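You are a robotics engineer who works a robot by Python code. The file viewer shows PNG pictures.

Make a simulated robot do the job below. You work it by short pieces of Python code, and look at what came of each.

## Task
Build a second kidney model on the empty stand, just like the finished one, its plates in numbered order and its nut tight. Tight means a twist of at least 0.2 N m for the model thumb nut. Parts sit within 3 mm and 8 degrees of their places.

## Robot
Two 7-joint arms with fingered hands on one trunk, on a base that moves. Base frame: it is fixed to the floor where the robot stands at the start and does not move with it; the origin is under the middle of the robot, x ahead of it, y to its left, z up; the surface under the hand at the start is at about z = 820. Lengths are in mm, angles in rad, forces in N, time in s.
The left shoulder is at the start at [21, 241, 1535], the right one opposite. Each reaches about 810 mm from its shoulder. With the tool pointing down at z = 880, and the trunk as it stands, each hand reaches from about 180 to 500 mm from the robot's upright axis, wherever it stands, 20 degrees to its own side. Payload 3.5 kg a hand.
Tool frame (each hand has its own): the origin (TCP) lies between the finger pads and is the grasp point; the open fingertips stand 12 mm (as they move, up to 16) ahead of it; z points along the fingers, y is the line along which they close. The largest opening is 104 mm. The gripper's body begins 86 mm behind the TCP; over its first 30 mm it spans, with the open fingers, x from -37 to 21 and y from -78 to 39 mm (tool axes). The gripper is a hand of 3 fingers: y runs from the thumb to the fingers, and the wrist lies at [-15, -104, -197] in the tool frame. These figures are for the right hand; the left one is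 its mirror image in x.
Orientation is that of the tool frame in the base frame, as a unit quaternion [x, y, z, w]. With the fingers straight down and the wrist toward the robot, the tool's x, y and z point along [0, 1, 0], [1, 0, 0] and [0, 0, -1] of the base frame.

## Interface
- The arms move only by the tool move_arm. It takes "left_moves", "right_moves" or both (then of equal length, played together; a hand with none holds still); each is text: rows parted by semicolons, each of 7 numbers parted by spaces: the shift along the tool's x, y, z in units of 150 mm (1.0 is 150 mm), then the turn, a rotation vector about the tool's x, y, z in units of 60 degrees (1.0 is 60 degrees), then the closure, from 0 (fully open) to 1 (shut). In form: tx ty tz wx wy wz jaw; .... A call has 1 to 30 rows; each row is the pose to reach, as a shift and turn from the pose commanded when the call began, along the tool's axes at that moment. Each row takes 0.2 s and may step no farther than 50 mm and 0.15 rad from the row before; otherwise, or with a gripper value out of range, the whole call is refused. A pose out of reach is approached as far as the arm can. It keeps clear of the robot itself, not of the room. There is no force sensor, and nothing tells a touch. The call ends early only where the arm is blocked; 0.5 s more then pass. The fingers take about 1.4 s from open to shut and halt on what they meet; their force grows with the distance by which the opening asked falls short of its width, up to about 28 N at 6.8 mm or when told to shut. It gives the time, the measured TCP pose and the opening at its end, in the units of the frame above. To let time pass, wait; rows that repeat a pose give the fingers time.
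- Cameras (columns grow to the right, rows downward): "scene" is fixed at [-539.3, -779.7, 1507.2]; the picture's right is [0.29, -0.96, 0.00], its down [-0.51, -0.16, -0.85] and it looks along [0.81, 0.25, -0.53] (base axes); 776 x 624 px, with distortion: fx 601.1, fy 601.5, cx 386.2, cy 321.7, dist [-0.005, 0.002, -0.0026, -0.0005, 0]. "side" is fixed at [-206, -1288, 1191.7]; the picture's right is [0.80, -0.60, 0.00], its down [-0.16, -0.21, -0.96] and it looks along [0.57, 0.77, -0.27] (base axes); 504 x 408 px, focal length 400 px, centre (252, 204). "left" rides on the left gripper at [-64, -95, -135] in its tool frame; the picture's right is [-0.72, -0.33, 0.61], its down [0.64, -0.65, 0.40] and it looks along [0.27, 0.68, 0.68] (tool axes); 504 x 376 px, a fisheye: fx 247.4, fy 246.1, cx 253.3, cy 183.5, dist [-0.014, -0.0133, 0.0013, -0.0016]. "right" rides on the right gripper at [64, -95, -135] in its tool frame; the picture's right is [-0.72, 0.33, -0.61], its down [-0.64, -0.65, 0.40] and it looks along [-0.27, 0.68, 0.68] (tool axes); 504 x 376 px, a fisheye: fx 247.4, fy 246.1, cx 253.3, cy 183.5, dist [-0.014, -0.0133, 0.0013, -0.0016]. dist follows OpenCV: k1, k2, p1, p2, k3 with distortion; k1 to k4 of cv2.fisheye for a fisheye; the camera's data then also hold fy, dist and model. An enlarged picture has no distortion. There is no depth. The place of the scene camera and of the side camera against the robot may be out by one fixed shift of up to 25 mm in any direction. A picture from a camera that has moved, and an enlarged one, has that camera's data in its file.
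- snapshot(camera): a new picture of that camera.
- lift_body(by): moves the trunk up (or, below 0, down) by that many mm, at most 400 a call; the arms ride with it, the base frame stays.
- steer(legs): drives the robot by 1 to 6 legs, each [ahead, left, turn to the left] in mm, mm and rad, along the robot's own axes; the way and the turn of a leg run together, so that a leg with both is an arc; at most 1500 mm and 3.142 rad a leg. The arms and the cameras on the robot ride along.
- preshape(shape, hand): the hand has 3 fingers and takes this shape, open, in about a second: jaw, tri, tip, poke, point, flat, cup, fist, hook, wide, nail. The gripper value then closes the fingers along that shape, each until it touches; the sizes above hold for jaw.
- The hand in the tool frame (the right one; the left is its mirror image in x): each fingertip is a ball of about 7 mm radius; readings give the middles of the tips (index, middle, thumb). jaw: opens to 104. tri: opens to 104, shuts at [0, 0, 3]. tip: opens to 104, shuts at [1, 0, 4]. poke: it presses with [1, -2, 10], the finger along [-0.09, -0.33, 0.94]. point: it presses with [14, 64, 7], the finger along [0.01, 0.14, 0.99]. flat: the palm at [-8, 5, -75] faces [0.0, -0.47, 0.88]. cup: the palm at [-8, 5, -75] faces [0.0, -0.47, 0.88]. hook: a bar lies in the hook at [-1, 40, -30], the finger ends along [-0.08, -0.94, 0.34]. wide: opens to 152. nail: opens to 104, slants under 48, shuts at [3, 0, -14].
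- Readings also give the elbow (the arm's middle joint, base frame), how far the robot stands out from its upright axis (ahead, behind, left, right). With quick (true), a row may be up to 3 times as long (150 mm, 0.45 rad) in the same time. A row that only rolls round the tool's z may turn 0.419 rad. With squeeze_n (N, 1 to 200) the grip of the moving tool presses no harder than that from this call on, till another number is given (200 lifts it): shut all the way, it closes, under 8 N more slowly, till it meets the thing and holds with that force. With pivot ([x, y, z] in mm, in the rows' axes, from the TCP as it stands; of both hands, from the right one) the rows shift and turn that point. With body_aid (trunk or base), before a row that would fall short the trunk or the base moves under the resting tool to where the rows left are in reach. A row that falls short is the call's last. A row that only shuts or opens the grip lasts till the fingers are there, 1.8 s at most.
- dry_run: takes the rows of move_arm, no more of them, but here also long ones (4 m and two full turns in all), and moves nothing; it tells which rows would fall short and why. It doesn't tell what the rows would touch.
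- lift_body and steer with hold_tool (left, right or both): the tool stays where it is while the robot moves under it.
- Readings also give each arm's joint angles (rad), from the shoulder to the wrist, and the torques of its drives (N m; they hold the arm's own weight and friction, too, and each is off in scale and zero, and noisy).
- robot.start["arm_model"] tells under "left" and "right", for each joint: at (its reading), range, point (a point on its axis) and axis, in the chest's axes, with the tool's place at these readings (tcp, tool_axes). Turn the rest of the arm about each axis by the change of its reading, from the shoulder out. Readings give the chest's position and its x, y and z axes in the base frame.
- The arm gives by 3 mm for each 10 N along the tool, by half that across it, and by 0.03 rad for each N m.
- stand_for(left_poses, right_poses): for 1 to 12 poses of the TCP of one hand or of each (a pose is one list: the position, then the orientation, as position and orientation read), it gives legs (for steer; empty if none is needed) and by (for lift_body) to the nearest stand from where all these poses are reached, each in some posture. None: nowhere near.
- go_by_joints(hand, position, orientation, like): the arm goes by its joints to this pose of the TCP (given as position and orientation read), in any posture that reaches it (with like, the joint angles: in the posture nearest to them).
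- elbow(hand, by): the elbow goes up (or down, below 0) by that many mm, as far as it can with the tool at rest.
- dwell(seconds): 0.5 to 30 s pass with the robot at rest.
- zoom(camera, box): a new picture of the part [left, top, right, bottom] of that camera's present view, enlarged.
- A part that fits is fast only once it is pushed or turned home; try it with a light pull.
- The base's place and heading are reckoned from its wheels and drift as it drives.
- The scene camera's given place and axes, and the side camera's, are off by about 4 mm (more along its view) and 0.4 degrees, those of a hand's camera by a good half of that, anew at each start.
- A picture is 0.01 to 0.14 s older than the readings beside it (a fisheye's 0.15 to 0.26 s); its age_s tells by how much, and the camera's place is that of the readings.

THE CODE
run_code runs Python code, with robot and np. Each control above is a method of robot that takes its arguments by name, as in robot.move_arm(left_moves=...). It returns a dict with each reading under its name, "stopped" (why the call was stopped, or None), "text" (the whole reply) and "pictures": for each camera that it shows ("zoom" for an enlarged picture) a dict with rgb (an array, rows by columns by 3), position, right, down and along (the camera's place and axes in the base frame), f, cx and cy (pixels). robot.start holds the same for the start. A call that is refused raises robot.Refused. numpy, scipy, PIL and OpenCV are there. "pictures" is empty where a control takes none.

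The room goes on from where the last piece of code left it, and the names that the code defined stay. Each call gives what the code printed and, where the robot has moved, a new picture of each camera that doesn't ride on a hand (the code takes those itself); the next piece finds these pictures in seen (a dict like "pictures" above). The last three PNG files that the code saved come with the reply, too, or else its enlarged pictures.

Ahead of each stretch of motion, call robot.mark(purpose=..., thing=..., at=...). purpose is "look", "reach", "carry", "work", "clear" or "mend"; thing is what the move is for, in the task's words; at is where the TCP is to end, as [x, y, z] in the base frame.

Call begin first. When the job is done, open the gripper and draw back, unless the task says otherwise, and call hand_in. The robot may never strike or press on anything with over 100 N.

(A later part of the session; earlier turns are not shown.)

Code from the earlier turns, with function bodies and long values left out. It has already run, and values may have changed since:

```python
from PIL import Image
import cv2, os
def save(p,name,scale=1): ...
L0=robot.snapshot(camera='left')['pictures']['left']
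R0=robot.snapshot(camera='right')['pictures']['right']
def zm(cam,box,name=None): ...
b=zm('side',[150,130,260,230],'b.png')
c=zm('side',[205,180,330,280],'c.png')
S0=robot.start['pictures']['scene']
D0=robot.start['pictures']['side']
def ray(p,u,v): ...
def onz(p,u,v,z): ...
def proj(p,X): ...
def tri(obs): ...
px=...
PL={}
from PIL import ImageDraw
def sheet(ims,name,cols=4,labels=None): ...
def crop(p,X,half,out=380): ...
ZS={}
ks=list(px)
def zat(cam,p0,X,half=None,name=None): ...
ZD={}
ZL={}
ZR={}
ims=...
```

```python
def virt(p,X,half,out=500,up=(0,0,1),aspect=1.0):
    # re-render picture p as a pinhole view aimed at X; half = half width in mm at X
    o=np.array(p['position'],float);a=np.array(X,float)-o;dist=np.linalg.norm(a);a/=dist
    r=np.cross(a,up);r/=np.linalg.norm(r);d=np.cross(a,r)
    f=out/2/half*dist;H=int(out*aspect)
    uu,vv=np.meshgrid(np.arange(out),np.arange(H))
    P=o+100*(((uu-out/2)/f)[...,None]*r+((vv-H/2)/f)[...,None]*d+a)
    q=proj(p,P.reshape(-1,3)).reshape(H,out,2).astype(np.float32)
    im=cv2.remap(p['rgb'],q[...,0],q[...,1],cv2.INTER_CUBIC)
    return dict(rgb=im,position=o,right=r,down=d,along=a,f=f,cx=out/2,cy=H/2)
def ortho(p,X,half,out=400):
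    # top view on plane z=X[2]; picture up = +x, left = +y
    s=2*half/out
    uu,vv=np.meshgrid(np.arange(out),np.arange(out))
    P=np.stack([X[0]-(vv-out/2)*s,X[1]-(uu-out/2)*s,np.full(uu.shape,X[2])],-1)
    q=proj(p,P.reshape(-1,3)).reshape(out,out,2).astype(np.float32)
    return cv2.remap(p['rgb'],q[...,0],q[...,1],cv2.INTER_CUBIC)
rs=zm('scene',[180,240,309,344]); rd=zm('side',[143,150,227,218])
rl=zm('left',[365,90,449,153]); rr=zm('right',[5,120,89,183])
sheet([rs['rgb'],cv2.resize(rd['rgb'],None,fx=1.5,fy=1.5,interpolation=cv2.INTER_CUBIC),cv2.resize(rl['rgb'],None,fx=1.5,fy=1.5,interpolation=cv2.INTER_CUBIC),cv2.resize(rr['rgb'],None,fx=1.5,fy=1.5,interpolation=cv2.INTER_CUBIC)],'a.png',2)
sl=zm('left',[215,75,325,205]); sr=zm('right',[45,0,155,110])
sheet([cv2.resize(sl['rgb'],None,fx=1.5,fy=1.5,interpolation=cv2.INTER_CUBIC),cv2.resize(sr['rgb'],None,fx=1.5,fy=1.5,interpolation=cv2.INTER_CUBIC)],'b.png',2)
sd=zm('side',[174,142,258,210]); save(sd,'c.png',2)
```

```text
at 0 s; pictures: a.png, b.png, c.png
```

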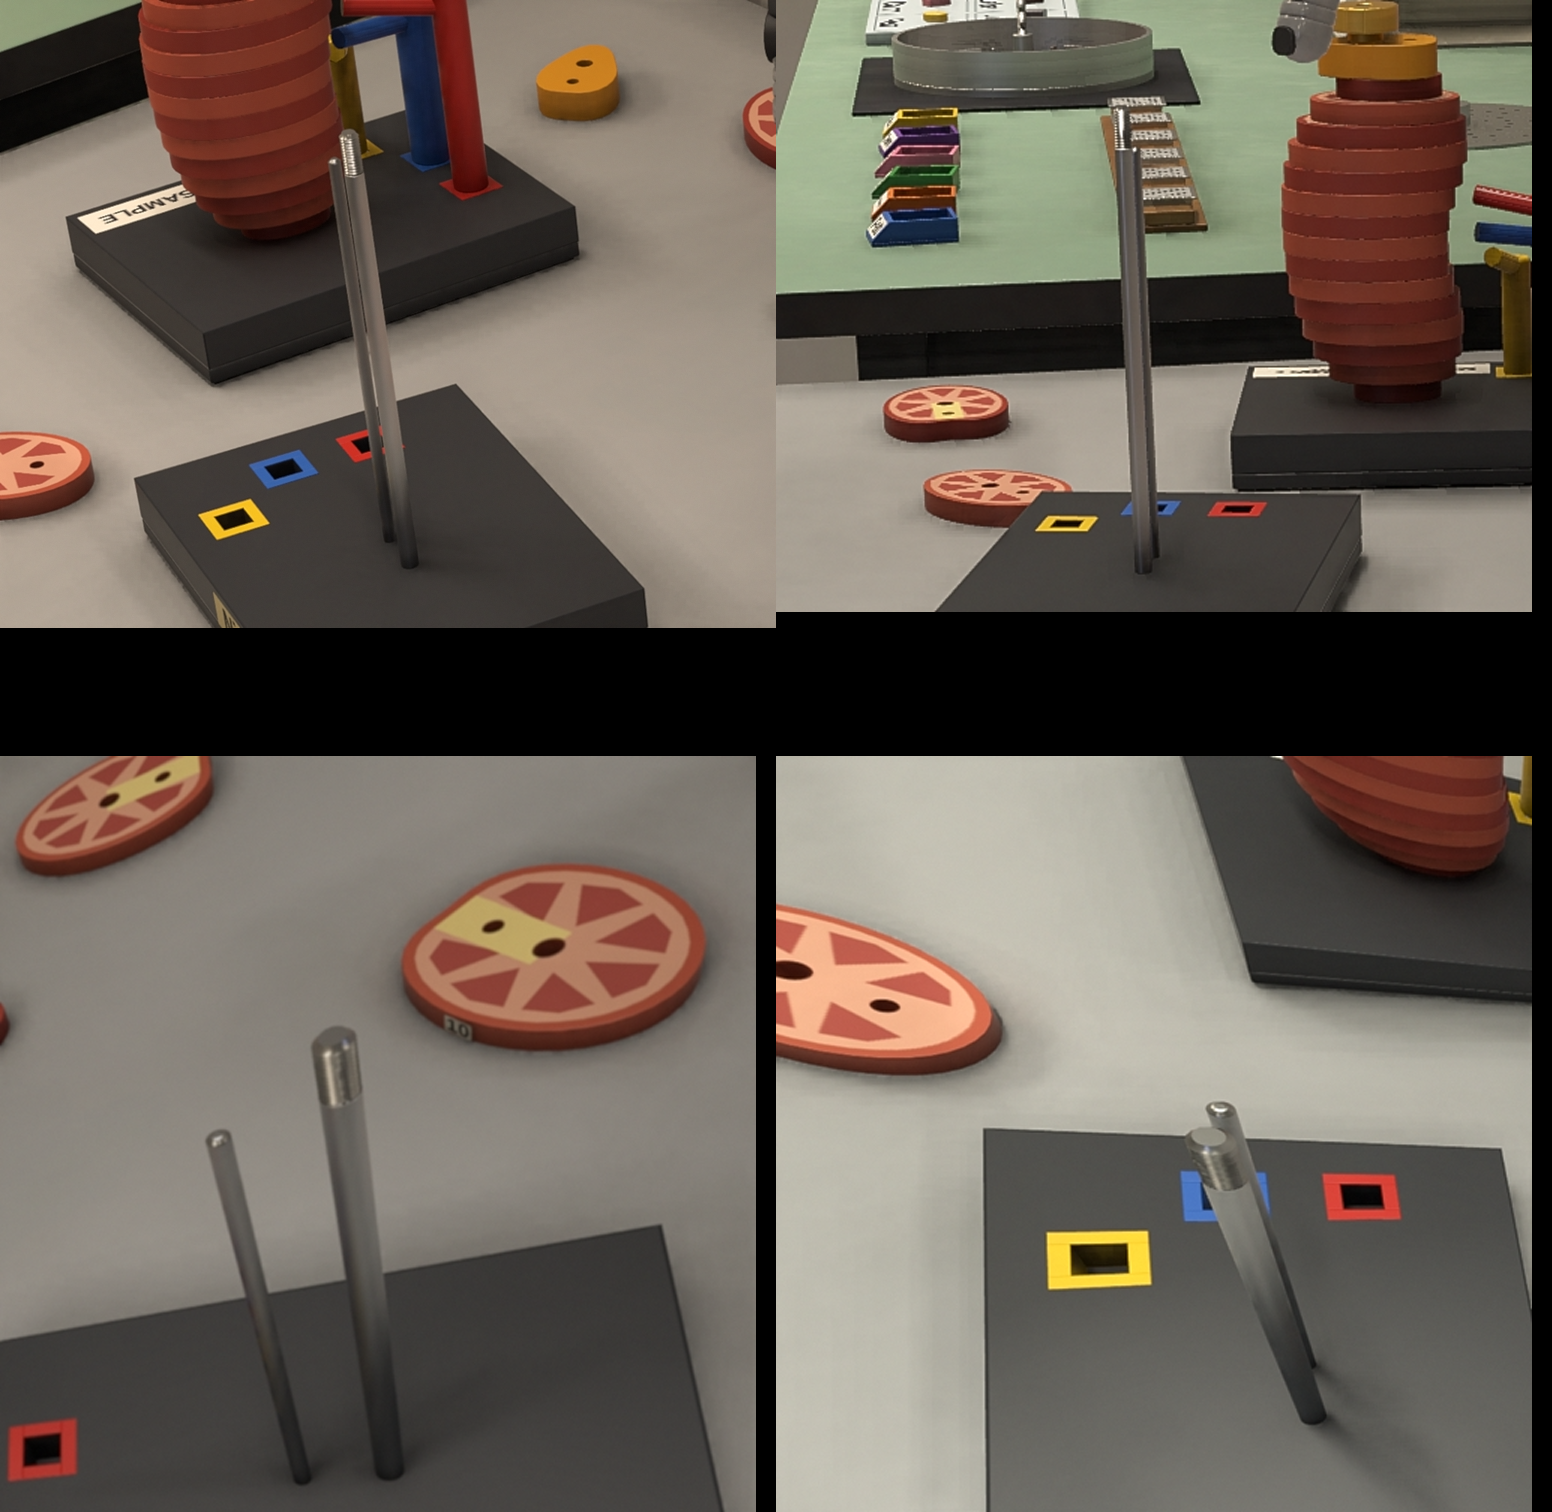

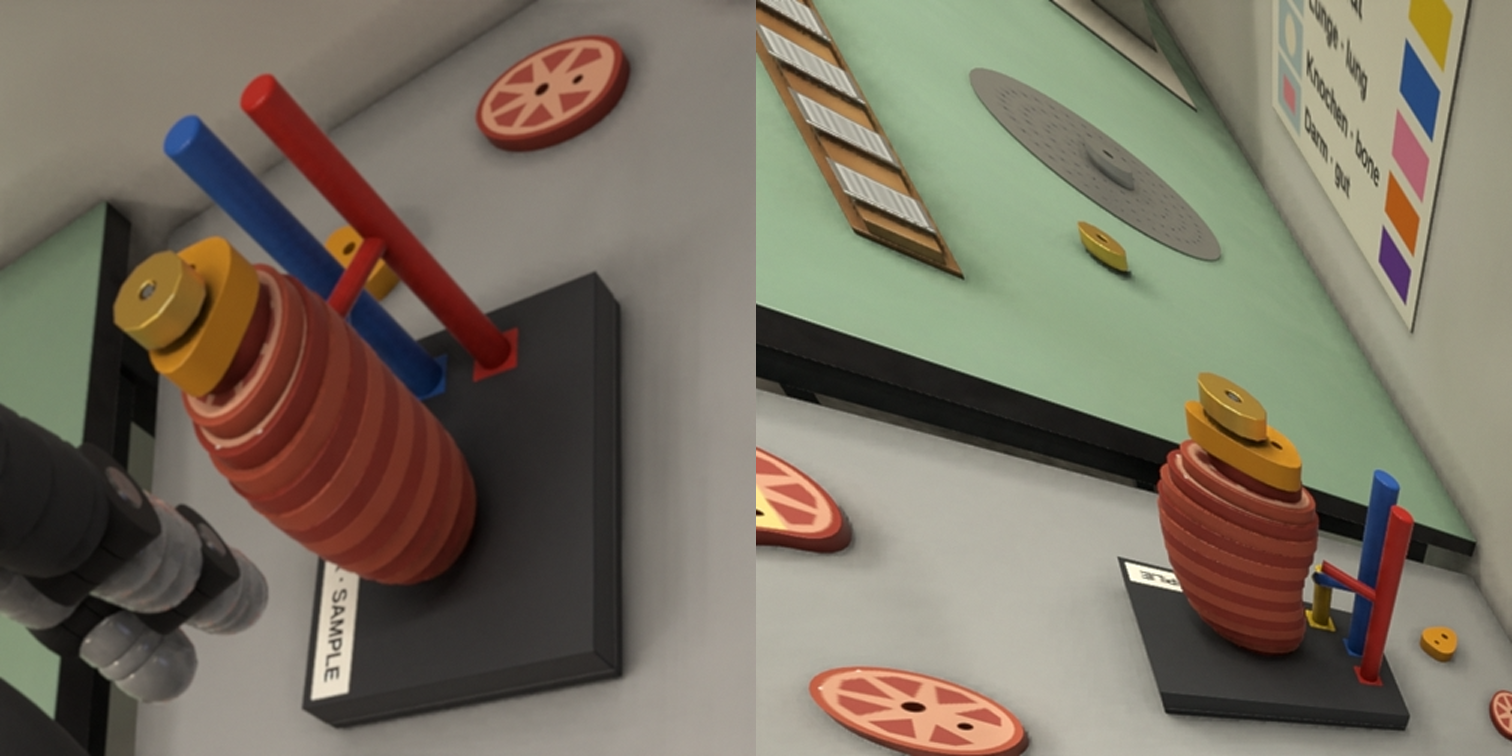

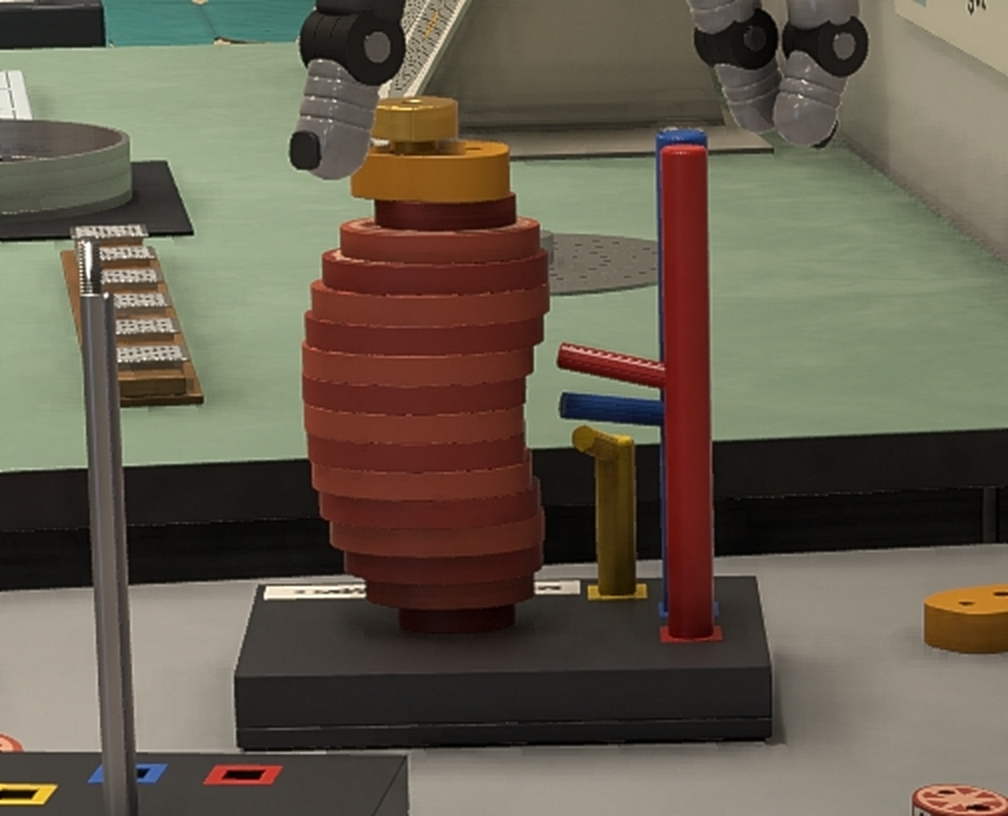

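```python
from scipy import ndimage as ndi
from scipy.optimize import least_squares
from scipy.spatial.transform import Rotation as Rot
def holes(p,X,half=45,out=600,dbg=None):
    im=ortho(p,X,half,out).astype(float);s=2*half/out
    im=cv2.GaussianBlur(im,(0,0),1.0)
    R,G,B=im[...,0],im[...,1],im[...,2]
    red=(R-B>35)&(R>1.35*B)
    lab,n=ndi.label(ndi.binary_fill_holes(red))
    if n==0: return [],im.astype(np.uint8)
    c=ndi.center_of_mass(lab>0,lab,range(1,n+1));ar=ndi.sum(lab>0,lab,range(1,n+1))
    best=min(range(n),key=lambda i:np.hypot(c[i][0]-out/2,c[i][1]-out/2)+(1e4 if ar[i]*s*s<300 else 0))
    m=lab==best+1
    ref=np.percentile(R[m],70)
    dark=((R<0.56*ref)|((R-B)<0.17*R))&ndi.binary_erosion(m,iterations=int(1.0/s))
    dark=ndi.binary_fill_holes(ndi.binary_closing(dark,iterations=3))
    l2,n2=ndi.label(dark);res=[]
    vis=np.clip(im,0,255).astype(np.uint8).copy()
    for i in range(1,n2+1):
        mm=l2==i;a=mm.sum()*s*s
        if not 8<a<70: continue
        yy,xx=np.nonzero(mm);ev=np.linalg.eigvalsh(np.cov(xx,yy))
        if ev[1]/ev[0]>2.2: continue
        P=np.array([X[0]-(yy.mean()-out/2)*s,X[1]-(xx.mean()-out/2)*s,X[2]])
        res.append((2*np.sqrt(a/np.pi),P))
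        cv2.circle(vis,(int(xx.mean()),int(yy.mean())),int(np.sqrt(a/np.pi)/s),(0,255,0),1)
    res.sort(key=lambda t:-t[0])
    return res,vis
OBS=[]
for cam,Z in [('scene',ZS),('side',ZD),('left',ZL),('right',ZR)]:
    ims=[];lb=[]
    for k,p in Z.items():
        if k=='nut':continue
        X=PL[k].copy(); X[2]=829 if k!='cap' else 835
        r,vis=holes(p,X)
        ims.append(cv2.resize(vis,(260,260),interpolation=cv2.INTER_AREA));lb.append(k)
        print(cam,k,[(round(d,1),P[:2]) for d,P in r], round(np.linalg.norm(r[0][1]-r[1][1]),2) if len(r)==2 else '')
        if len(r)==2:
            for j in range(2): OBS.append((cam,k+str(j),p,proj(p,r[j][1])))
    if cam!='side': sheet(ims,cam+'.png',6,lb)
```

```text
scene A [(np.float64(6.4), array([418.4, 102.8])), (np.float64(4.4), array([411.9,  86.2]))] 17.91
scene B [(np.float64(6.4), array([373.7, -31.7])), (np.float64(4.5), array([379.2, -48.8]))] 17.92
scene C [] 
scene D [(np.float64(6.1), array([ 692. , -289.2])), (np.float64(4.2), array([ 674.5, -292.3]))] 17.78
scene E [(np.float64(6.3), array([ 576. , -275.8])), (np.float64(4.2), array([ 578.6, -258. ]))] 17.94
scene F [(np.float64(6.3), array([ 616. , -368.6])), (np.float64(4.3), array([ 604.9, -382.6]))] 17.85
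scene G [(np.float64(6.4), array([ 439.9, -364.4])), (np.float64(4.4), array([ 457.7, -365.6]))] 17.8
scene H [(np.float64(6.3), array([ 517.6, -512.3])), (np.float64(4.4), array([ 510.7, -495.9]))] 17.79
scene I [(np.float64(6.6), array([ 320.2, -458. ])), (np.float64(4.6), array([ 334.4, -447.2]))] 17.85
scene J [(np.float64(6.5), array([ 208.9, -366.9])), (np.float64(4.6), array([ 196.2, -354.5]))] 17.83
scene K [(np.float64(6.7), array([ 122.1, -453.6])), (np.float64(4.8), array([ 114. , -469.5]))] 17.86
scene L [(np.float64(6.6), array([ 102.9, -563.6])), (np.float64(4.6), array([ 108. , -580.7]))] 17.8
scene M [(np.float64(6.7), array([  92.2, -665.3])), (np.float64(4.7), array([  81.3, -679.4]))] 17.82
scene N [(np.float64(6.6), array([ 242.8, -785.3])), (np.float64(4.7), array([ 226.8, -793.1]))] 17.81
scene O [(np.float64(6.6), array([ 384.4, -817.1])), (np.float64(4.6), array([ 400.5, -809.5]))] 17.82
scene cap [(np.float64(6.2), array([725.8, -95.7])), (np.float64(4.4), array([708.4, -98.7]))] 17.71
side A [(np.float64(5.4), array([384.1,  73.4]))] 
side B [(np.float64(5.6), array([344.1, -56. ])), (np.float64(3.6), array([349.9, -72.4]))] 17.34
side C [(np.float64(5.1), array([ 683.4, -216.3]))] 
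side D [(np.float64(5.5), array([ 661.9, -300.9])), (np.float64(3.6), array([ 644.8, -303.9]))] 17.34
side E [] 
side F [(np.float64(5.6), array([ 590.1, -378.6])), (np.float64(3.8), array([ 579.6, -392.4]))] 17.3
side G [(np.float64(5.8), array([ 417.3, -376.6])), (np.float64(3.8), array([ 434.7, -377.5]))] 17.43
side H [(np.float64(5.9), array([ 497.6, -519.6])), (np.float64(4.0), array([ 490.3, -503.6]))] 17.55
side I [(np.float64(6.2), array([ 302.1, -469. ])), (np.float64(4.2), array([ 315.8, -458.4]))] 17.35
side J [(np.float64(5.9), array([ 190.7, -381.8])), (np.float64(4.1), array([ 177.9, -369.8]))] 17.55
side K [(np.float64(6.3), array([ 107.4, -467. ])), (np.float64(4.5), array([  99.7, -482.6]))] 17.34
side L [(np.float64(6.3), array([  90.9, -574.6])), (np.float64(4.4), array([  96.2, -591.3]))] 17.52
side M [(np.float64(6.4), array([  82.4, -674.3])), (np.float64(4.5), array([  71.9, -688.3]))] 17.47
side N [(np.float64(6.5), array([ 233.9, -790.3])), (np.float64(4.6), array([ 218.3, -798.2]))] 17.53
side O [(np.float64(6.4), array([ 374.5, -819.8])), (np.float64(4.4), array([ 390.2, -812.1]))] 17.47
side cap [] 
left A [(np.float64(4.7), array([390.7,  93. ]))] 
left B [(np.float64(6.6), array([354. , -27.1])), (np.float64(4.7), array([359.9, -44.3]))] 18.19
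left C [(np.float64(6.2), array([ 707.9, -194.9])), (np.float64(4.2), array([ 694.5, -207.2]))] 18.2
left D [(np.float64(6.1), array([ 684.2, -284.2])), (np.float64(4.1), array([ 666.2, -287.6]))] 18.31
left E [(np.float64(6.4), array([ 565.3, -272.2])), (np.float64(4.3), array([ 567.6, -254.1]))] 18.24
left F [(np.float64(6.0), array([ 608. , -366.1])), (np.float64(3.9), array([ 596.9, -380.5]))] 18.23
left G [(np.float64(6.1), array([ 427.8, -364.6])), (np.float64(4.0), array([ 446.1, -365.5]))] 18.28
left H [(np.float64(4.8), array([ 510.5, -514.5]))] 
left I [(np.float64(6.0), array([ 307.2, -461.8])), (np.float64(3.8), array([ 321.6, -450.7]))] 18.24
left cap [] 
right A [] 
right B [(np.float64(6.4), array([353.6, -29.1])), (np.float64(4.3), array([359.4, -46.2]))] 18.05
right C [(np.float64(6.6), array([ 701.7, -197.7])), (np.float64(4.6), array([ 688.4, -209.8]))] 17.96
right D [(np.float64(6.6), array([ 678. , -285.8])), (np.float64(4.7), array([ 660.3, -289.1]))] 17.98
right E [(np.float64(6.8), array([ 560.9, -273.2])), (np.float64(4.8), array([ 563.2, -255.3]))] 18.03
right F [(np.float64(6.6), array([ 602.5, -366.4])), (np.float64(4.6), array([ 591.5, -380.6]))] 17.99
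right G [(np.float64(6.7), array([ 424.5, -364.1])), (np.float64(4.7), array([ 442.5, -365.1]))] 18.02
right H [(np.float64(6.6), array([ 504.9, -512.2])), (np.float64(4.7), array([ 497.8, -495.7]))] 17.93
right I [(np.float64(6.9), array([ 304.5, -459.7])), (np.float64(4.8), array([ 318.8, -448.6]))] 18.05
right J [(np.float64(6.7), array([ 190.9, -368.6])), (np.float64(4.7), array([ 177.8, -356.1]))] 18.12
right O [(np.float64(4.1), array([ 390.1, -813.5]))] 
right cap [(np.float64(6.5), array([710.4, -90.2])), (np.float64(4.6), array([692.8, -93.4]))] 17.84
at 0 s; pictures: scene.png, left.png, right.png
```

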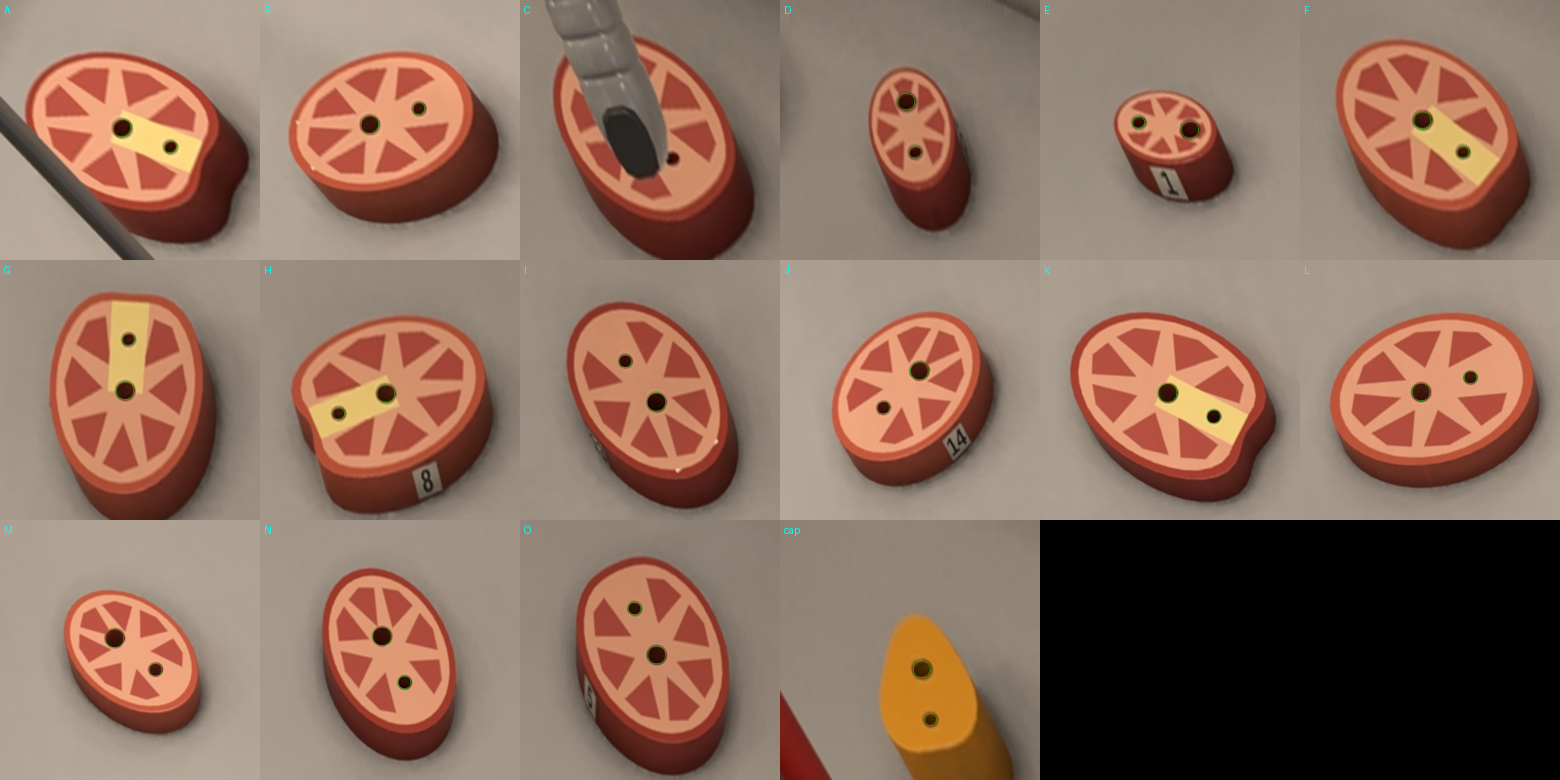

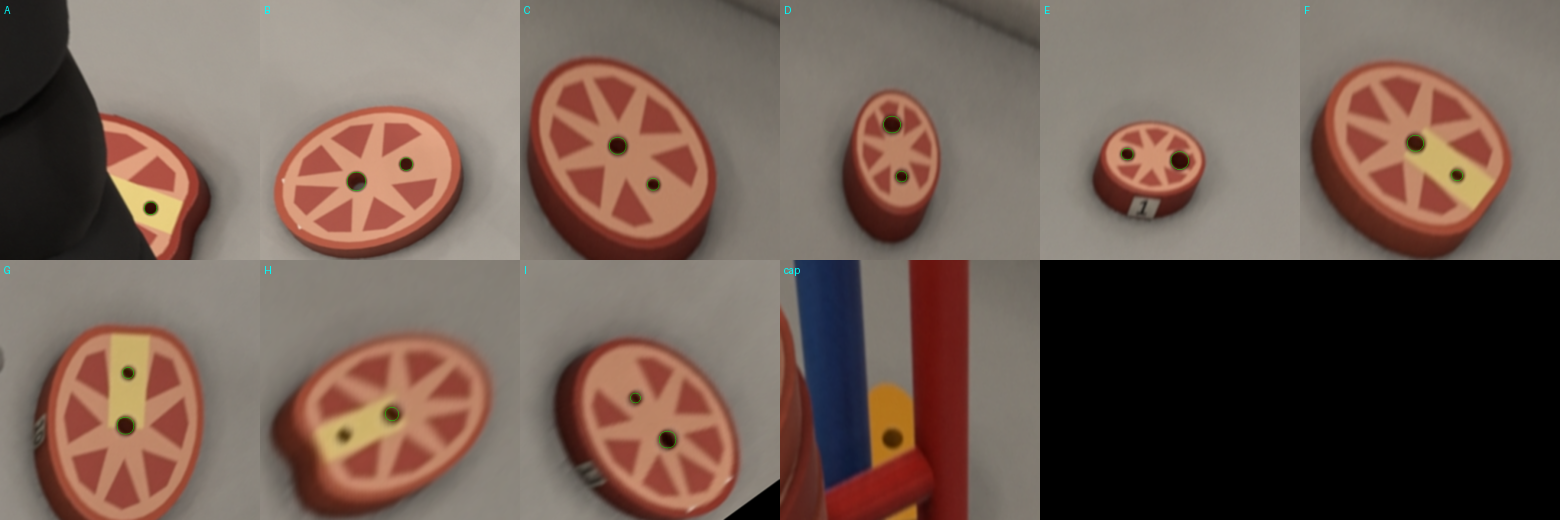

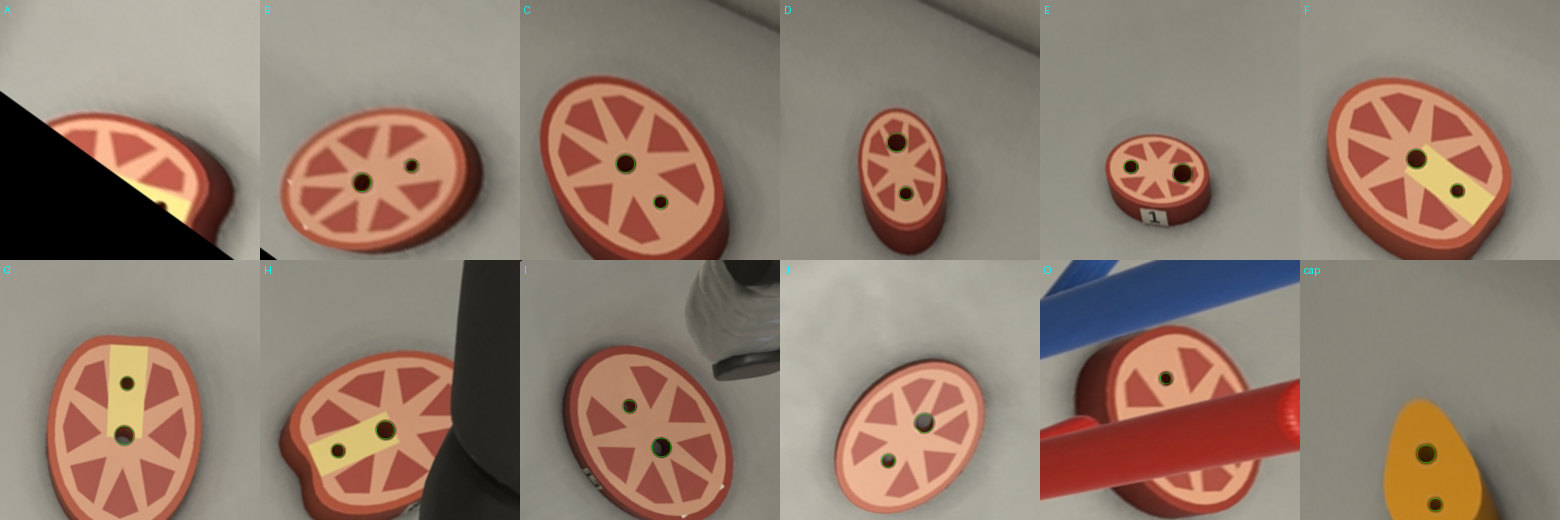

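```python
CORR={c:np.zeros(6) for c in ['scene','side','left','right']}
def fix(p,c):
    # c: shift (camera axes, mm), rotation (camera axes, rad)
    if isinstance(c,str): c=CORR[c]
    M=np.array([p['right'],p['down'],p['along']],float).T
    U,_,Vt=np.linalg.svd(M);M=U@Vt
    q=dict(p);q['position']=np.array(p['position'],float)+M@c[:3]
    M2=M@Rot.from_rotvec(c[3:]).as_matrix()
    q['right'],q['down'],q['along']=M2.T
    return q
cams=list(CORR);names=sorted({o[1][:-1] for o in OBS})
def unpack(x):
    C={c:x[6*i:6*i+6] for i,c in enumerate(cams)}
    zt,zc=x[24:26];P={}
    for i,n in enumerate(names):
        a=x[26+3*i:29+3*i];z=zc if n=='cap' else zt
        P[n+'0']=np.array([a[0],a[1],z]);P[n+'1']=np.array([a[0]+18*np.cos(a[2]),a[1]+18*np.sin(a[2]),z])
    return C,P
def resid(x):
    C,P=unpack(x);r=[]
    for cam,n,p,uv in OBS:
        q=fix(p,C[cam]);o,d=ray(q,*uv);v=P[n]-o
        r+=list(np.cross(d,v)/0.1)
    for c in cams:
        s=(15,0.007) if c in('scene','side') else (2.2,0.004)
        r+=list(C[c][:3]/s[0])+list(C[c][3:]/s[1])
    return np.array(r)
x0=np.zeros(26+3*len(names));x0[24:26]=829,835
for i,n in enumerate(names):
    o=[o for o in OBS if o[1][:-1]==n][:2]
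    a=onz(o[0][2],*o[0][3],829);b=onz(o[1][2],*o[1][3],829)
    x0[26+3*i:29+3*i]=a[0],a[1],np.arctan2(*(b-a)[1::-1])
sol=least_squares(resid,x0,x_scale='jac')
C,P=unpack(sol.x);print('rms',np.sqrt(np.mean(resid(sol.x)[:-24]**2))*0.1,sol.x[24:26])
for c in cams: print(c,C[c][:3],np.degrees(C[c][3:]).round(2)*10);CORR[c]=C[c].copy()
HP={n:(P[n+'0'],np.arctan2(*(P[n+'1']-P[n+'0'])[1::-1])) for n in names}
for n in names: print(n,HP[n][0],round(np.degrees(HP[n][1]),1))
```

```text
rms 0.027550255216725945 [831.7 836.5]
scene [  4.8   4.  -22.5] [-0.  -4.5 -4.8]
side [ -5.8  -3.  -16.7] [2.5 2.3 1.3]
left [ 1.1 -0.3  1.8] [1.  1.  1.4]
right [ 0.1 -0.9 -1.4] [ 1.8  0.6 -0.9]
A [396.1 106.3 831.7] -110.6
B [353.1 -29.2 831.7] -71.2
C [ 701.8 -196.1  831.7] -137.6
D [ 678.1 -284.2  831.7] -169.5
E [ 560.9 -272.   831.7] 82.8
F [ 602.8 -364.9  831.7] -127.7
G [ 424.9 -362.8  831.7] -3.0
H [ 505.7 -510.8  831.7] 113.8
I [ 305.4 -458.5  831.7] 37.7
J [ 191.9 -368.   831.7] 136.5
K [ 105.5 -456.3  831.7] -116.4
L [  87.7 -567.3  831.7] -72.8
M [  78.2 -669.9  831.7] -126.9
N [ 232.1 -789.3  831.7] -153.3
O [ 375.7 -819.9  831.7] 26.0
cap [711.5 -87.9 836.5] -169.6
at 0 s; pictures: none, as the robot has not moved
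```

```python
rsF,rdF,rlF,rrF=fix(rs,'scene'),fix(rd,'side'),fix(rl,'left'),fix(rr,'right')
print(rl['rgb'].shape,rr['rgb'].shape)
def Q(p,u,v,ox,oy,s): return (p,(u-ox+0.5)/s-0.5,(v-oy+0.5)/s-0.5)
s_=lambda u,v:(rsF,u,v); d_=lambda u,v:Q(rdF,u,v,776,0,1.5); l_=lambda u,v:Q(rlF,u,v,0,756,1.5); r_=lambda u,v:Q(rrF,u,v,776,756,1.5)
print('main tip',tri([s_(348,133),l_(336,1036),r_(1207,1139)]))
print('guide tip',tri([s_(334,160),l_(219,1138),r_(1220,1109)]))
print('main foot',tri([s_(410,565),l_(389,1470),r_(1313,1415),d_(1143,571)]))
print('red',tri([l_(42,1449),r_(1361,1196),d_(1237,509)]))
print('yellow',tri([s_(234,519),r_(1099,1259),d_(1066,523)]))
print('c1',tri([s_(135,479),r_(984,1129),d_(1041,492)]))
print('c2',tri([s_(457,385),r_(1501,1149),d_(1360,495)]))
print('c3',tri([s_(644,588),l_(661,1225)]))
```

```text
(504, 504, 3) (504, 504, 3)
main tip (array([ 322.3, -218. , 1007.8]), [0.2, 0.1, 0.1])
guide tip (array([ 333.9, -203.9,  990.4]), [0.3, 0.3, 0.1])
main foot (array([ 322.8, -217.7,  846.5]), [0.3, 0.0, 0.2, 0.2])
red (array([ 387.6, -166.4,  846.7]), [0.2, 0.2, 0.1])
yellow (array([ 328.6, -147.2,  847. ]), [0.1, 0.1, 0.2])
c1 (array([ 341.7, -100. ,  846.2]), [0.1, 0.1, 0.2])
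c2 (array([ 434.4, -175.5,  846.2]), [0.2, 0.2, 0.1])
c3 (array([ 333.7, -298.8,  846.5]), [0.3, 0.3])
at 0 s; pictures: none, as the robot has not moved
```

```python
S0F=fix(S0,'scene');D0F=fix(D0,'side');L0F=fix(L0,'left');R0F=fix(R0,'right')
for uv in [(82,303),(487,624),(300,470),(716,421),(600,372),(400,283),(585,622)]: print(uv,onz(S0F,*uv,822.7))
# top-down mosaic
def orthoR(p,x0,x1,y0,y1,z,s):
    xs=np.arange(x1,x0,-s);ys=np.arange(y1,y0,-s)
    Y,X=np.meshgrid(ys,xs);P=np.stack([X,Y,np.full(X.shape,z)],-1)
    q=proj(p,P.reshape(-1,3)).reshape(*X.shape,2).astype(np.float32)
    return cv2.remap(p['rgb'],q[...,0],q[...,1],cv2.INTER_CUBIC)
im=orthoR(S0F,-300,900,-1200,400,824,1.25).copy()
for x in range(-300,901,100):
    cv2.line(im,(0,int((900-x)/1.25)),(im.shape[1],int((900-x)/1.25)),(0,255,255),1);cv2.putText(im,str(x),(2,int((900-x)/1.25)-2),0,0.4,(255,255,0))
for y in range(-1200,401,100):
    cv2.line(im,(int((400-y)/1.25),0),(int((400-y)/1.25),im.shape[0]),(0,255,255),1);cv2.putText(im,str(y),(int((400-y)/1.25)+2,12),0,0.4,(255,255,0))
Image.fromarray(im).save('a.png')
ks_=fix(zm('scene',[378,280,512,410]),'scene');kd_=fix(zm('side',[212,186,326,278]),'side');kr_=fix(zm('right',[200,295,370,376]),'right')
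print(ks_['rgb'].shape,kd_['rgb'].shape,kr_['rgb'].shape)
save(ks_,'b.png',1.5)
sheet([cv2.resize(kd_['rgb'],None,fx=1.5,fy=1.5,interpolation=cv2.INTER_CUBIC),cv2.resize(kr_['rgb'],None,fx=1.5,fy=1.5,interpolation=cv2.INTER_CUBIC)],'c.png',2)
```

```text
(82, 303) [349.2 220.9 822.7]
(487, 624) [-124.7 -781.5  822.7]
(300, 470) [  35.6 -461.9  822.7]
(716, 421) [  357.9 -1094.7   822.7]
(600, 372) [ 442.7 -901.6  822.7]
(400, 283) [ 664.6 -436.   822.7]
(585, 622) [ -86.1 -894.1  822.7]
(628, 776, 3) (408, 504, 3) (504, 504, 3)
at 0 s; pictures: a.png, b.png, c.png
```

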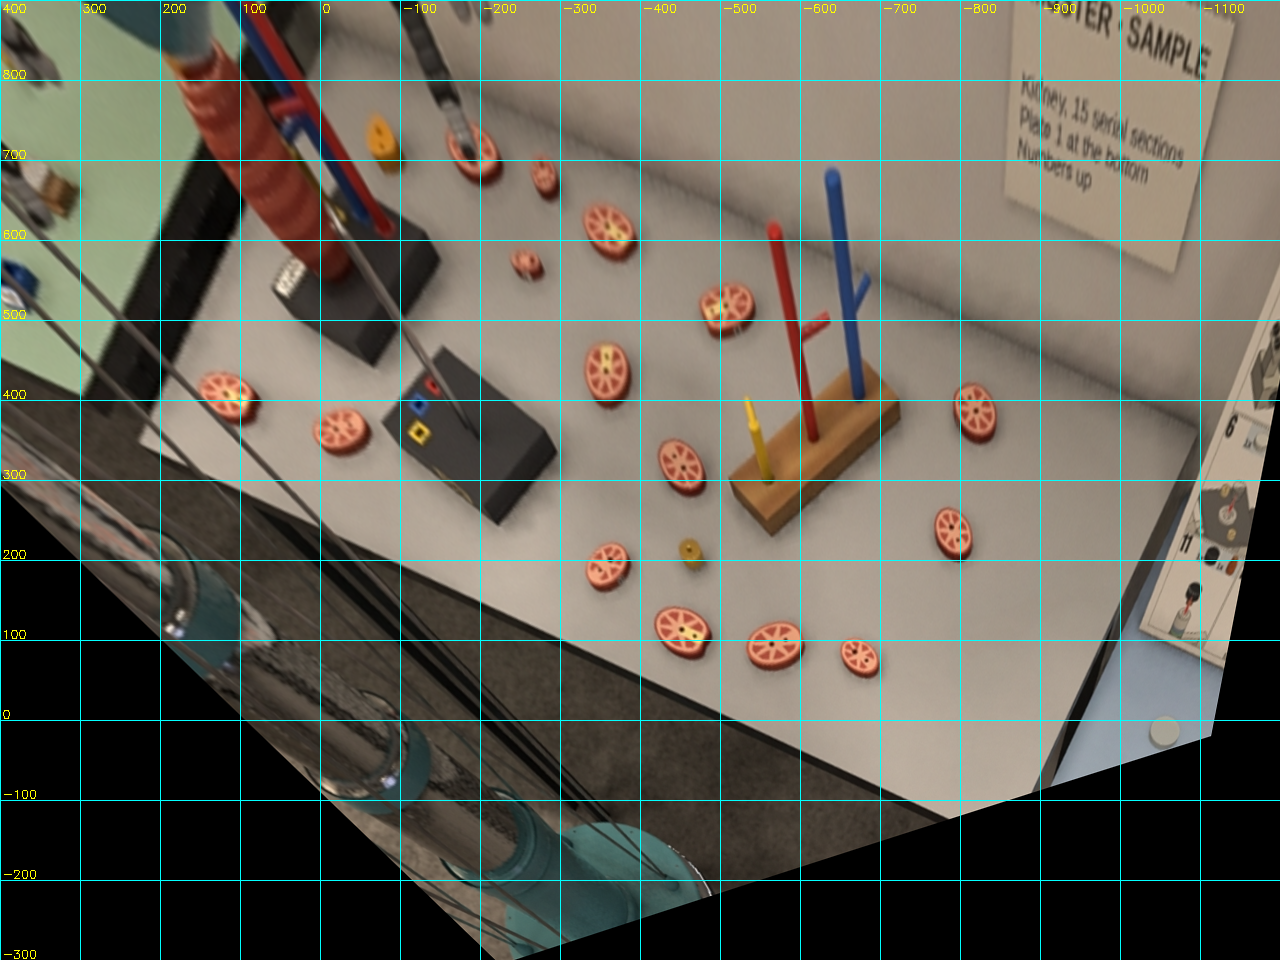

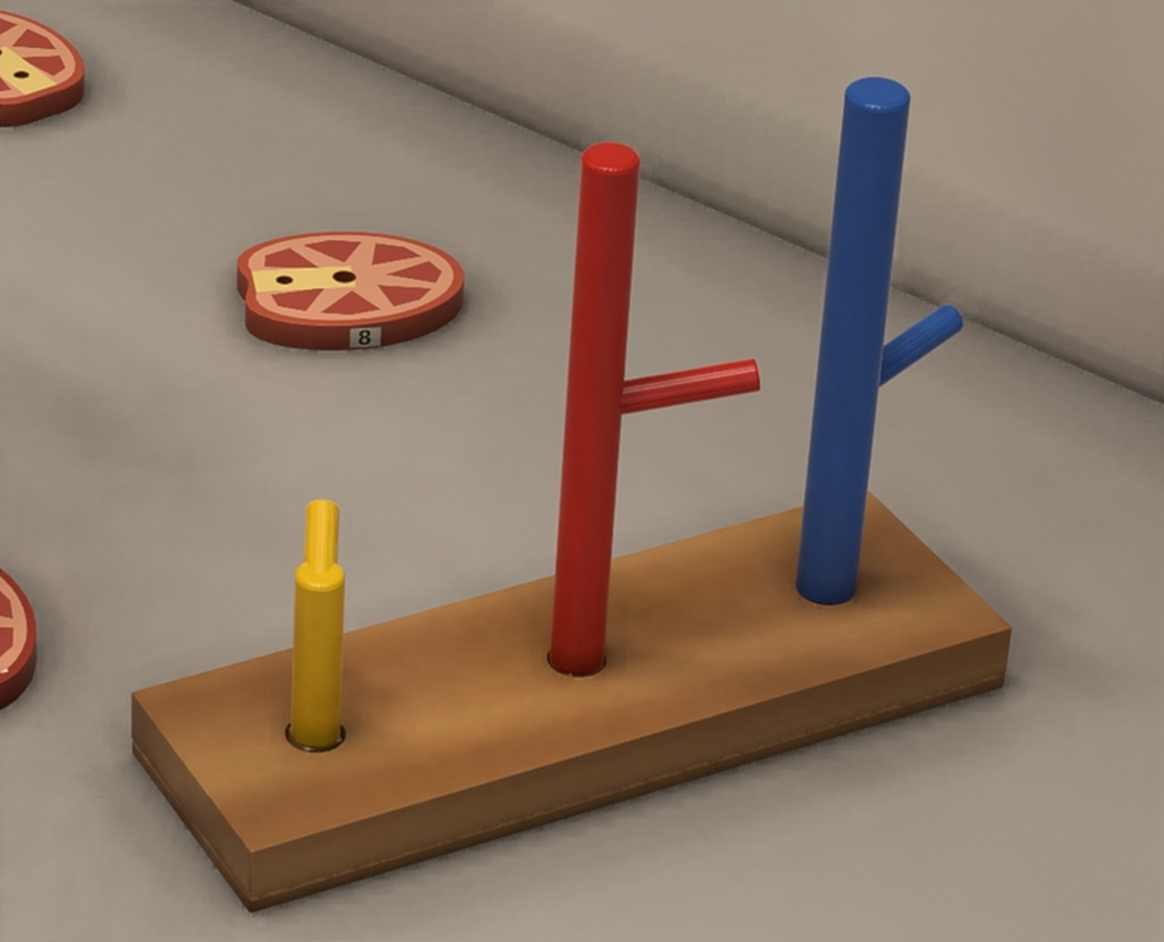

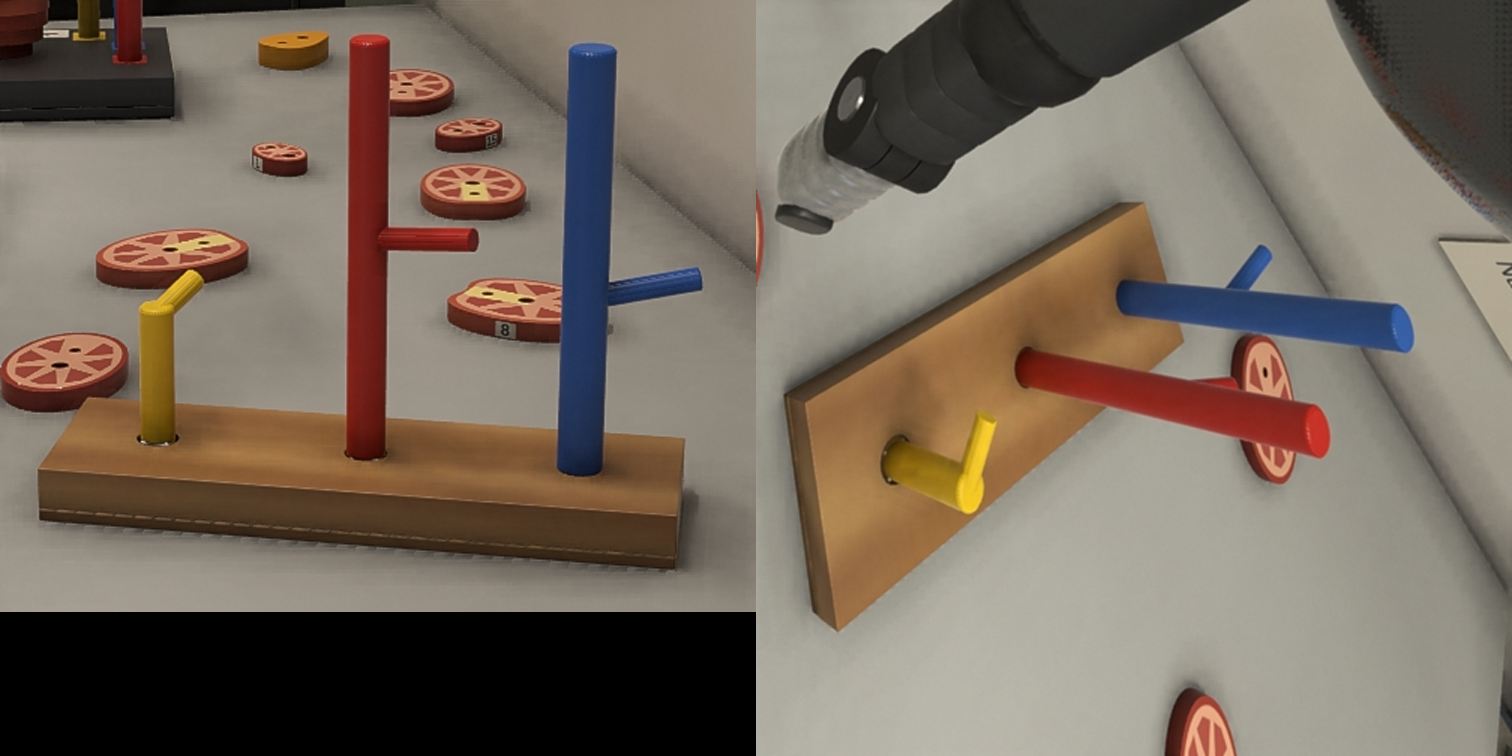

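```python
s_=lambda u,v:Q(ks_,u,v,0,0,1.5); d_=lambda u,v:Q(kd_,u,v,0,0,1.5); r_=lambda u,v:Q(kr_,u,v,756,0,1.5)
V={}
for n,o in {'red top':[s_(611,156),d_(370,39),r_(1319,430)],'blue top':[s_(877,93),d_(593,49),r_(1403,328)],'yel top':[s_(321,574),d_(156,308),r_(970,495)],
 'red foot':[s_(577,660),d_(365,454)],'blue foot':[s_(826,590),d_(579,469)],'yel foot':[s_(315,735),d_(157,438),r_(897,460)],
 'red br':[s_(756,375),d_(472,240)],'blue br':[s_(953,316),d_(700,279),r_(1265,250)],'yel br':[s_(323,507),d_(197,277),r_(987,417)],
 'k1':[s_(132,693),d_(88,398),r_(805,402)],'k2':[s_(252,852),d_(39,468),r_(838,630)],'k2b':[s_(252,910),d_(39,520)],'k3':[s_(1011,628),d_(678,510),r_(1184,343)]}.items():
    X,e=tri(o);V[n]=X;print(n,X,e)
for c in ['red','blue','yel']:
    d=V[c+' br']-V[c+' top'];print(c,np.degrees(np.arctan2(d[1],d[0])),np.hypot(*d[:2]))
slF,srF,sdF=fix(sl,'left'),fix(sr,'right'),fix(sd,'side')
l_=lambda u,v:Q(slF,u,v,0,0,1.5); r_=lambda u,v:Q(srF,u,v,756,0,1.5); d_=lambda u,v:Q(sdF,u,v,0,0,2)
for n,o in {'S red top':[l_(258,94),r_(1401,514),d_(683,149)],'S blue top':[l_(182,136),r_(1386,478),d_(681,132)],'S nut top':[l_(148,290),r_(1234,396),d_(411,101)],
 'S red br':[r_(1326,568),d_(563,354)],'S blue br':[r_(1317,579),d_(564,405)],'S red sock':[l_(495,354),r_(1369,676),d_(691,633)],
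 'S c2':[l_(596,273),r_(1408,716),d_(770,664)],'S c3':[l_(594,653),r_(1164,694),d_(236,673)],'S c4':[l_(303,707),r_(1118,558),d_(259,584)],'S c3b':[l_(621,676),r_(1166,713),d_(238,749)],
 'S cap hole':[r_(1276,444),d_(475,149)]}.items():
    X,e=tri(o);V[n]=X;print(n,X,e)
a=fix(zm('right',[85,20,135,70]),'right');print(a['rgb'].shape)
save(a,'a.png',2)
a2=fix(zm('scene',[205,205,285,285]),'scene');save(a2,'b.png',1.5)
```

```text
red top [ 328.7 -622.1  991.9] [0.1, 0.0, 0.0]
blue top [ 379.  -677.3  991.7] [0.1, 0.2, 0.1]
yel top [ 277.1 -567.3  891.9] [0.4, 0.4, 0.6]
red foot [ 328.2 -622.3  842.2] [0.1, 0.1]
blue foot [ 378.7 -677.5  842.2] [0.1, 0.1]
yel foot [ 277.6 -567.   842.5] [0.2, 0.1, 0.2]
red br [ 343.6 -659.1  927.6] [0.1, 0.1]
blue br [ 413.2 -698.3  910.3] [0.3, 0.4, 0.1]
yel br [ 298.5 -561.8  897.1] [0.1, 0.7, 0.5]
k1 [ 280.2 -517.9  842. ] [0.0, 0.0, 0.0]
k2 [ 229.3 -564.8  842.2] [0.2, 0.2, 0.1]
k2b [ 228.9 -565.2  823.7] [0.4, 0.4]
k3 [ 376.6 -726.2  843.2] [0.7, 1.4, 0.7]
red -68.03388258674629 39.87992016872069
blue -31.570833640386937 40.119422083608264
yel 14.545142498073757 22.112164989971372
S red top [ 575.7 -105.9  995.3] [0.5, 0.4, 0.8]
S blue top [593.  -79.1 995.9] [0.9, 0.4, 0.8]
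S nut top [ 517.5  -47.7 1008.6] [0.4, 0.4, 0.2]
S red br [550.5 -78.1 932.7] [0.5, 0.5]
S blue br [555.8 -68.5 914.4] [0.3, 0.3]
S red sock [ 576.5 -106.3  846.8] [0.2, 0.3, 0.1]
S c2 [ 572.1 -153.3  846.6] [0.3, 0.8, 1.0]
S c3 [438.9 -68.6 846.4] [1.5, 1.4, 1.2]
S c4 [502.5  31.6 846.8] [0.3, 0.4, 0.2]
S c3b [439.6 -67.4 824. ] [0.2, 0.2, 0.1]
S cap hole [534.3 -55.7 993.7] [0.1, 0.1]
(504, 504, 3)
at 0 s; pictures: a.png, b.png
```

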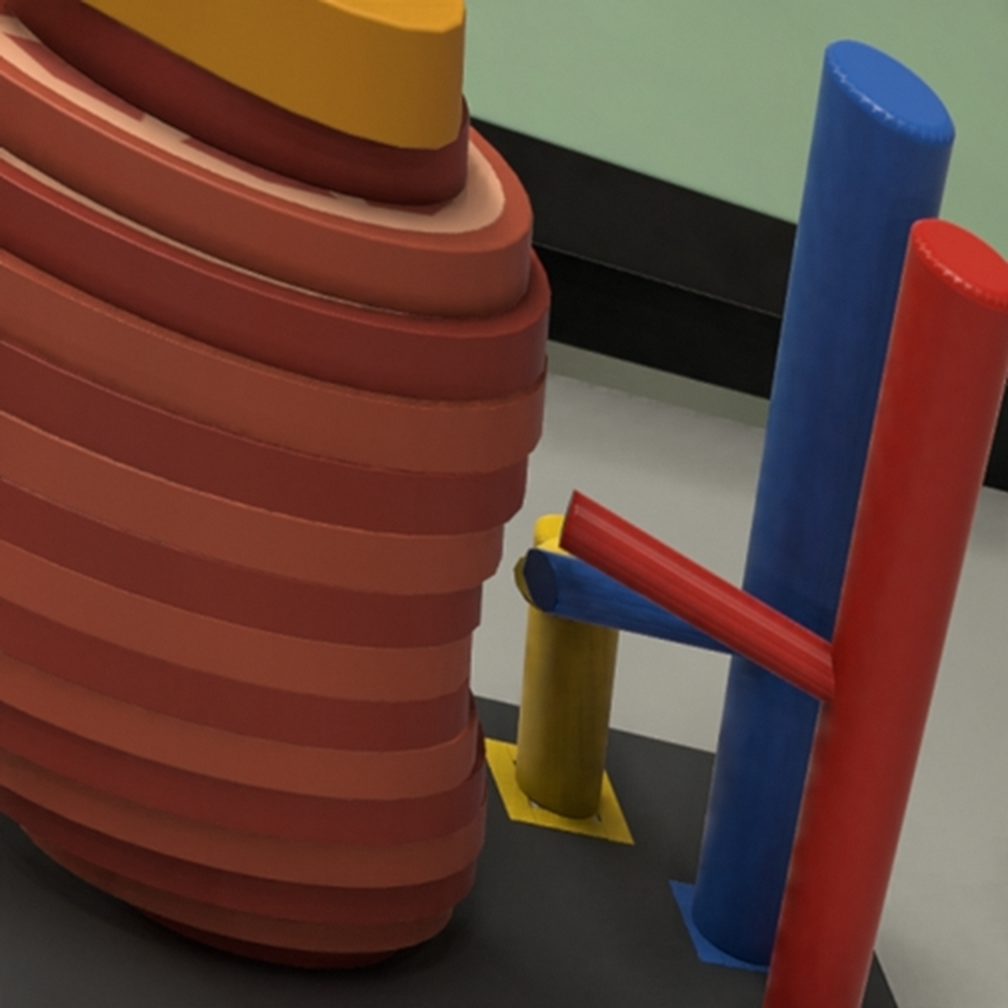

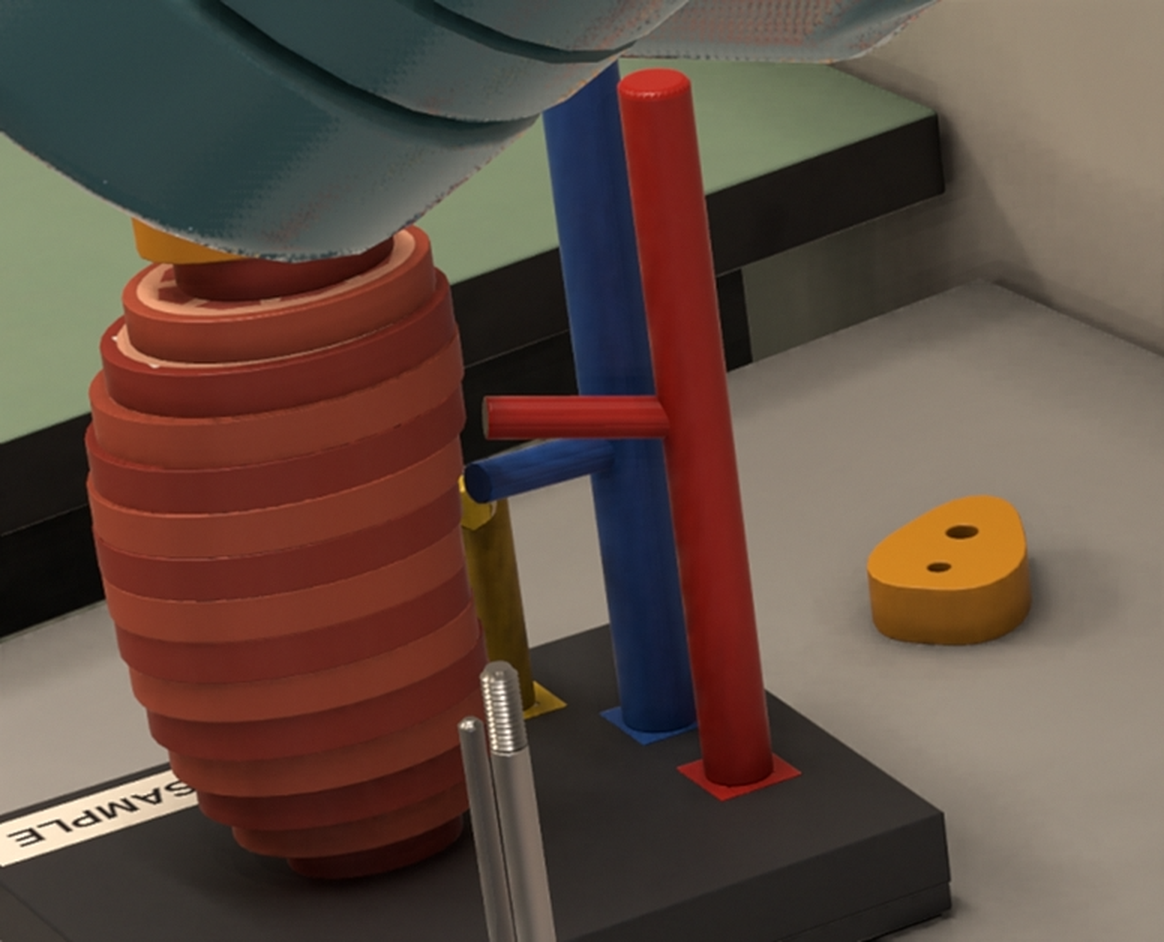

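```python
AM=robot.start['arm_model']
def fk(h,q,full=False):
    m=AM[h];R=np.eye(3);t=np.zeros(3);pts=[];axs=[]
    for i in range(7):
        a=np.array(m['axis'][i]);a=a/np.linalg.norm(a);p=np.array(m['point'][i])
        pts.append(R@p+t);axs.append(R@a)
        th=q[i]-m['at'][i];K=np.array([[0,-a[2],a[1]],[a[2],0,-a[0]],[-a[1],a[0],0]])
        Ri=np.eye(3)+np.sin(th)*K+(1-np.cos(th))*K@K
        t=t+R@(p-Ri@p);R=R@Ri
    T=R@np.array(m['tcp'])+t;Rt=R@np.array(m['tool_axes']).T
    return (T,Rt,np.array(pts),np.array(axs)) if full else (T,Rt)
def Rdown(psi):
    c,s=np.cos(np.radians(psi)),np.sin(np.radians(psi))
    return np.array([[-s,c,0],[c,s,0],[0,0,-1.]]).T
def pose7(P,R): return [float(v) for v in P]+[float(v) for v in Rot.from_matrix(R).as_quat()]
NUM={1:'E',2:'M',3:'N',4:'L',5:'O',6:'F',7:'K',8:'H',9:'A',10:'G',11:'C',12:'B',13:'I',14:'J',15:'D',16:'cap'}
for k,psi in [('E',-7),('F',-38),('O',-64),('C',-48),('D',-80),('cap',-80),('N',-63),('H',24)]:
    P=HP[k][0].copy();P[2]=835
    r=robot.stand_for(right_poses=[pose7(P,Rdown(psi))])
    print(k,r['text'][:300])
```

```text
E legs: []
by: -300.0
F legs: []
by: -400.0
O legs: [[75.0, -75.0, 0.0]]
by: -400.0
C legs: [[75.0, 75.0, 0.0]]
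by: -400.0
D legs: [[75.0, 0.0, 0.0], [0.0, 0.0, 0.262]]
by: -400.0
cap legs: [[75.0, 0.0, 0.0], [0.0, 0.0, 0.524]]
by: -400.0
N legs: [[0.0, -75.0, 0.0]]
by: -300.0
H legs: []
by: -500.0
at 0 s; pictures: scene, side
```

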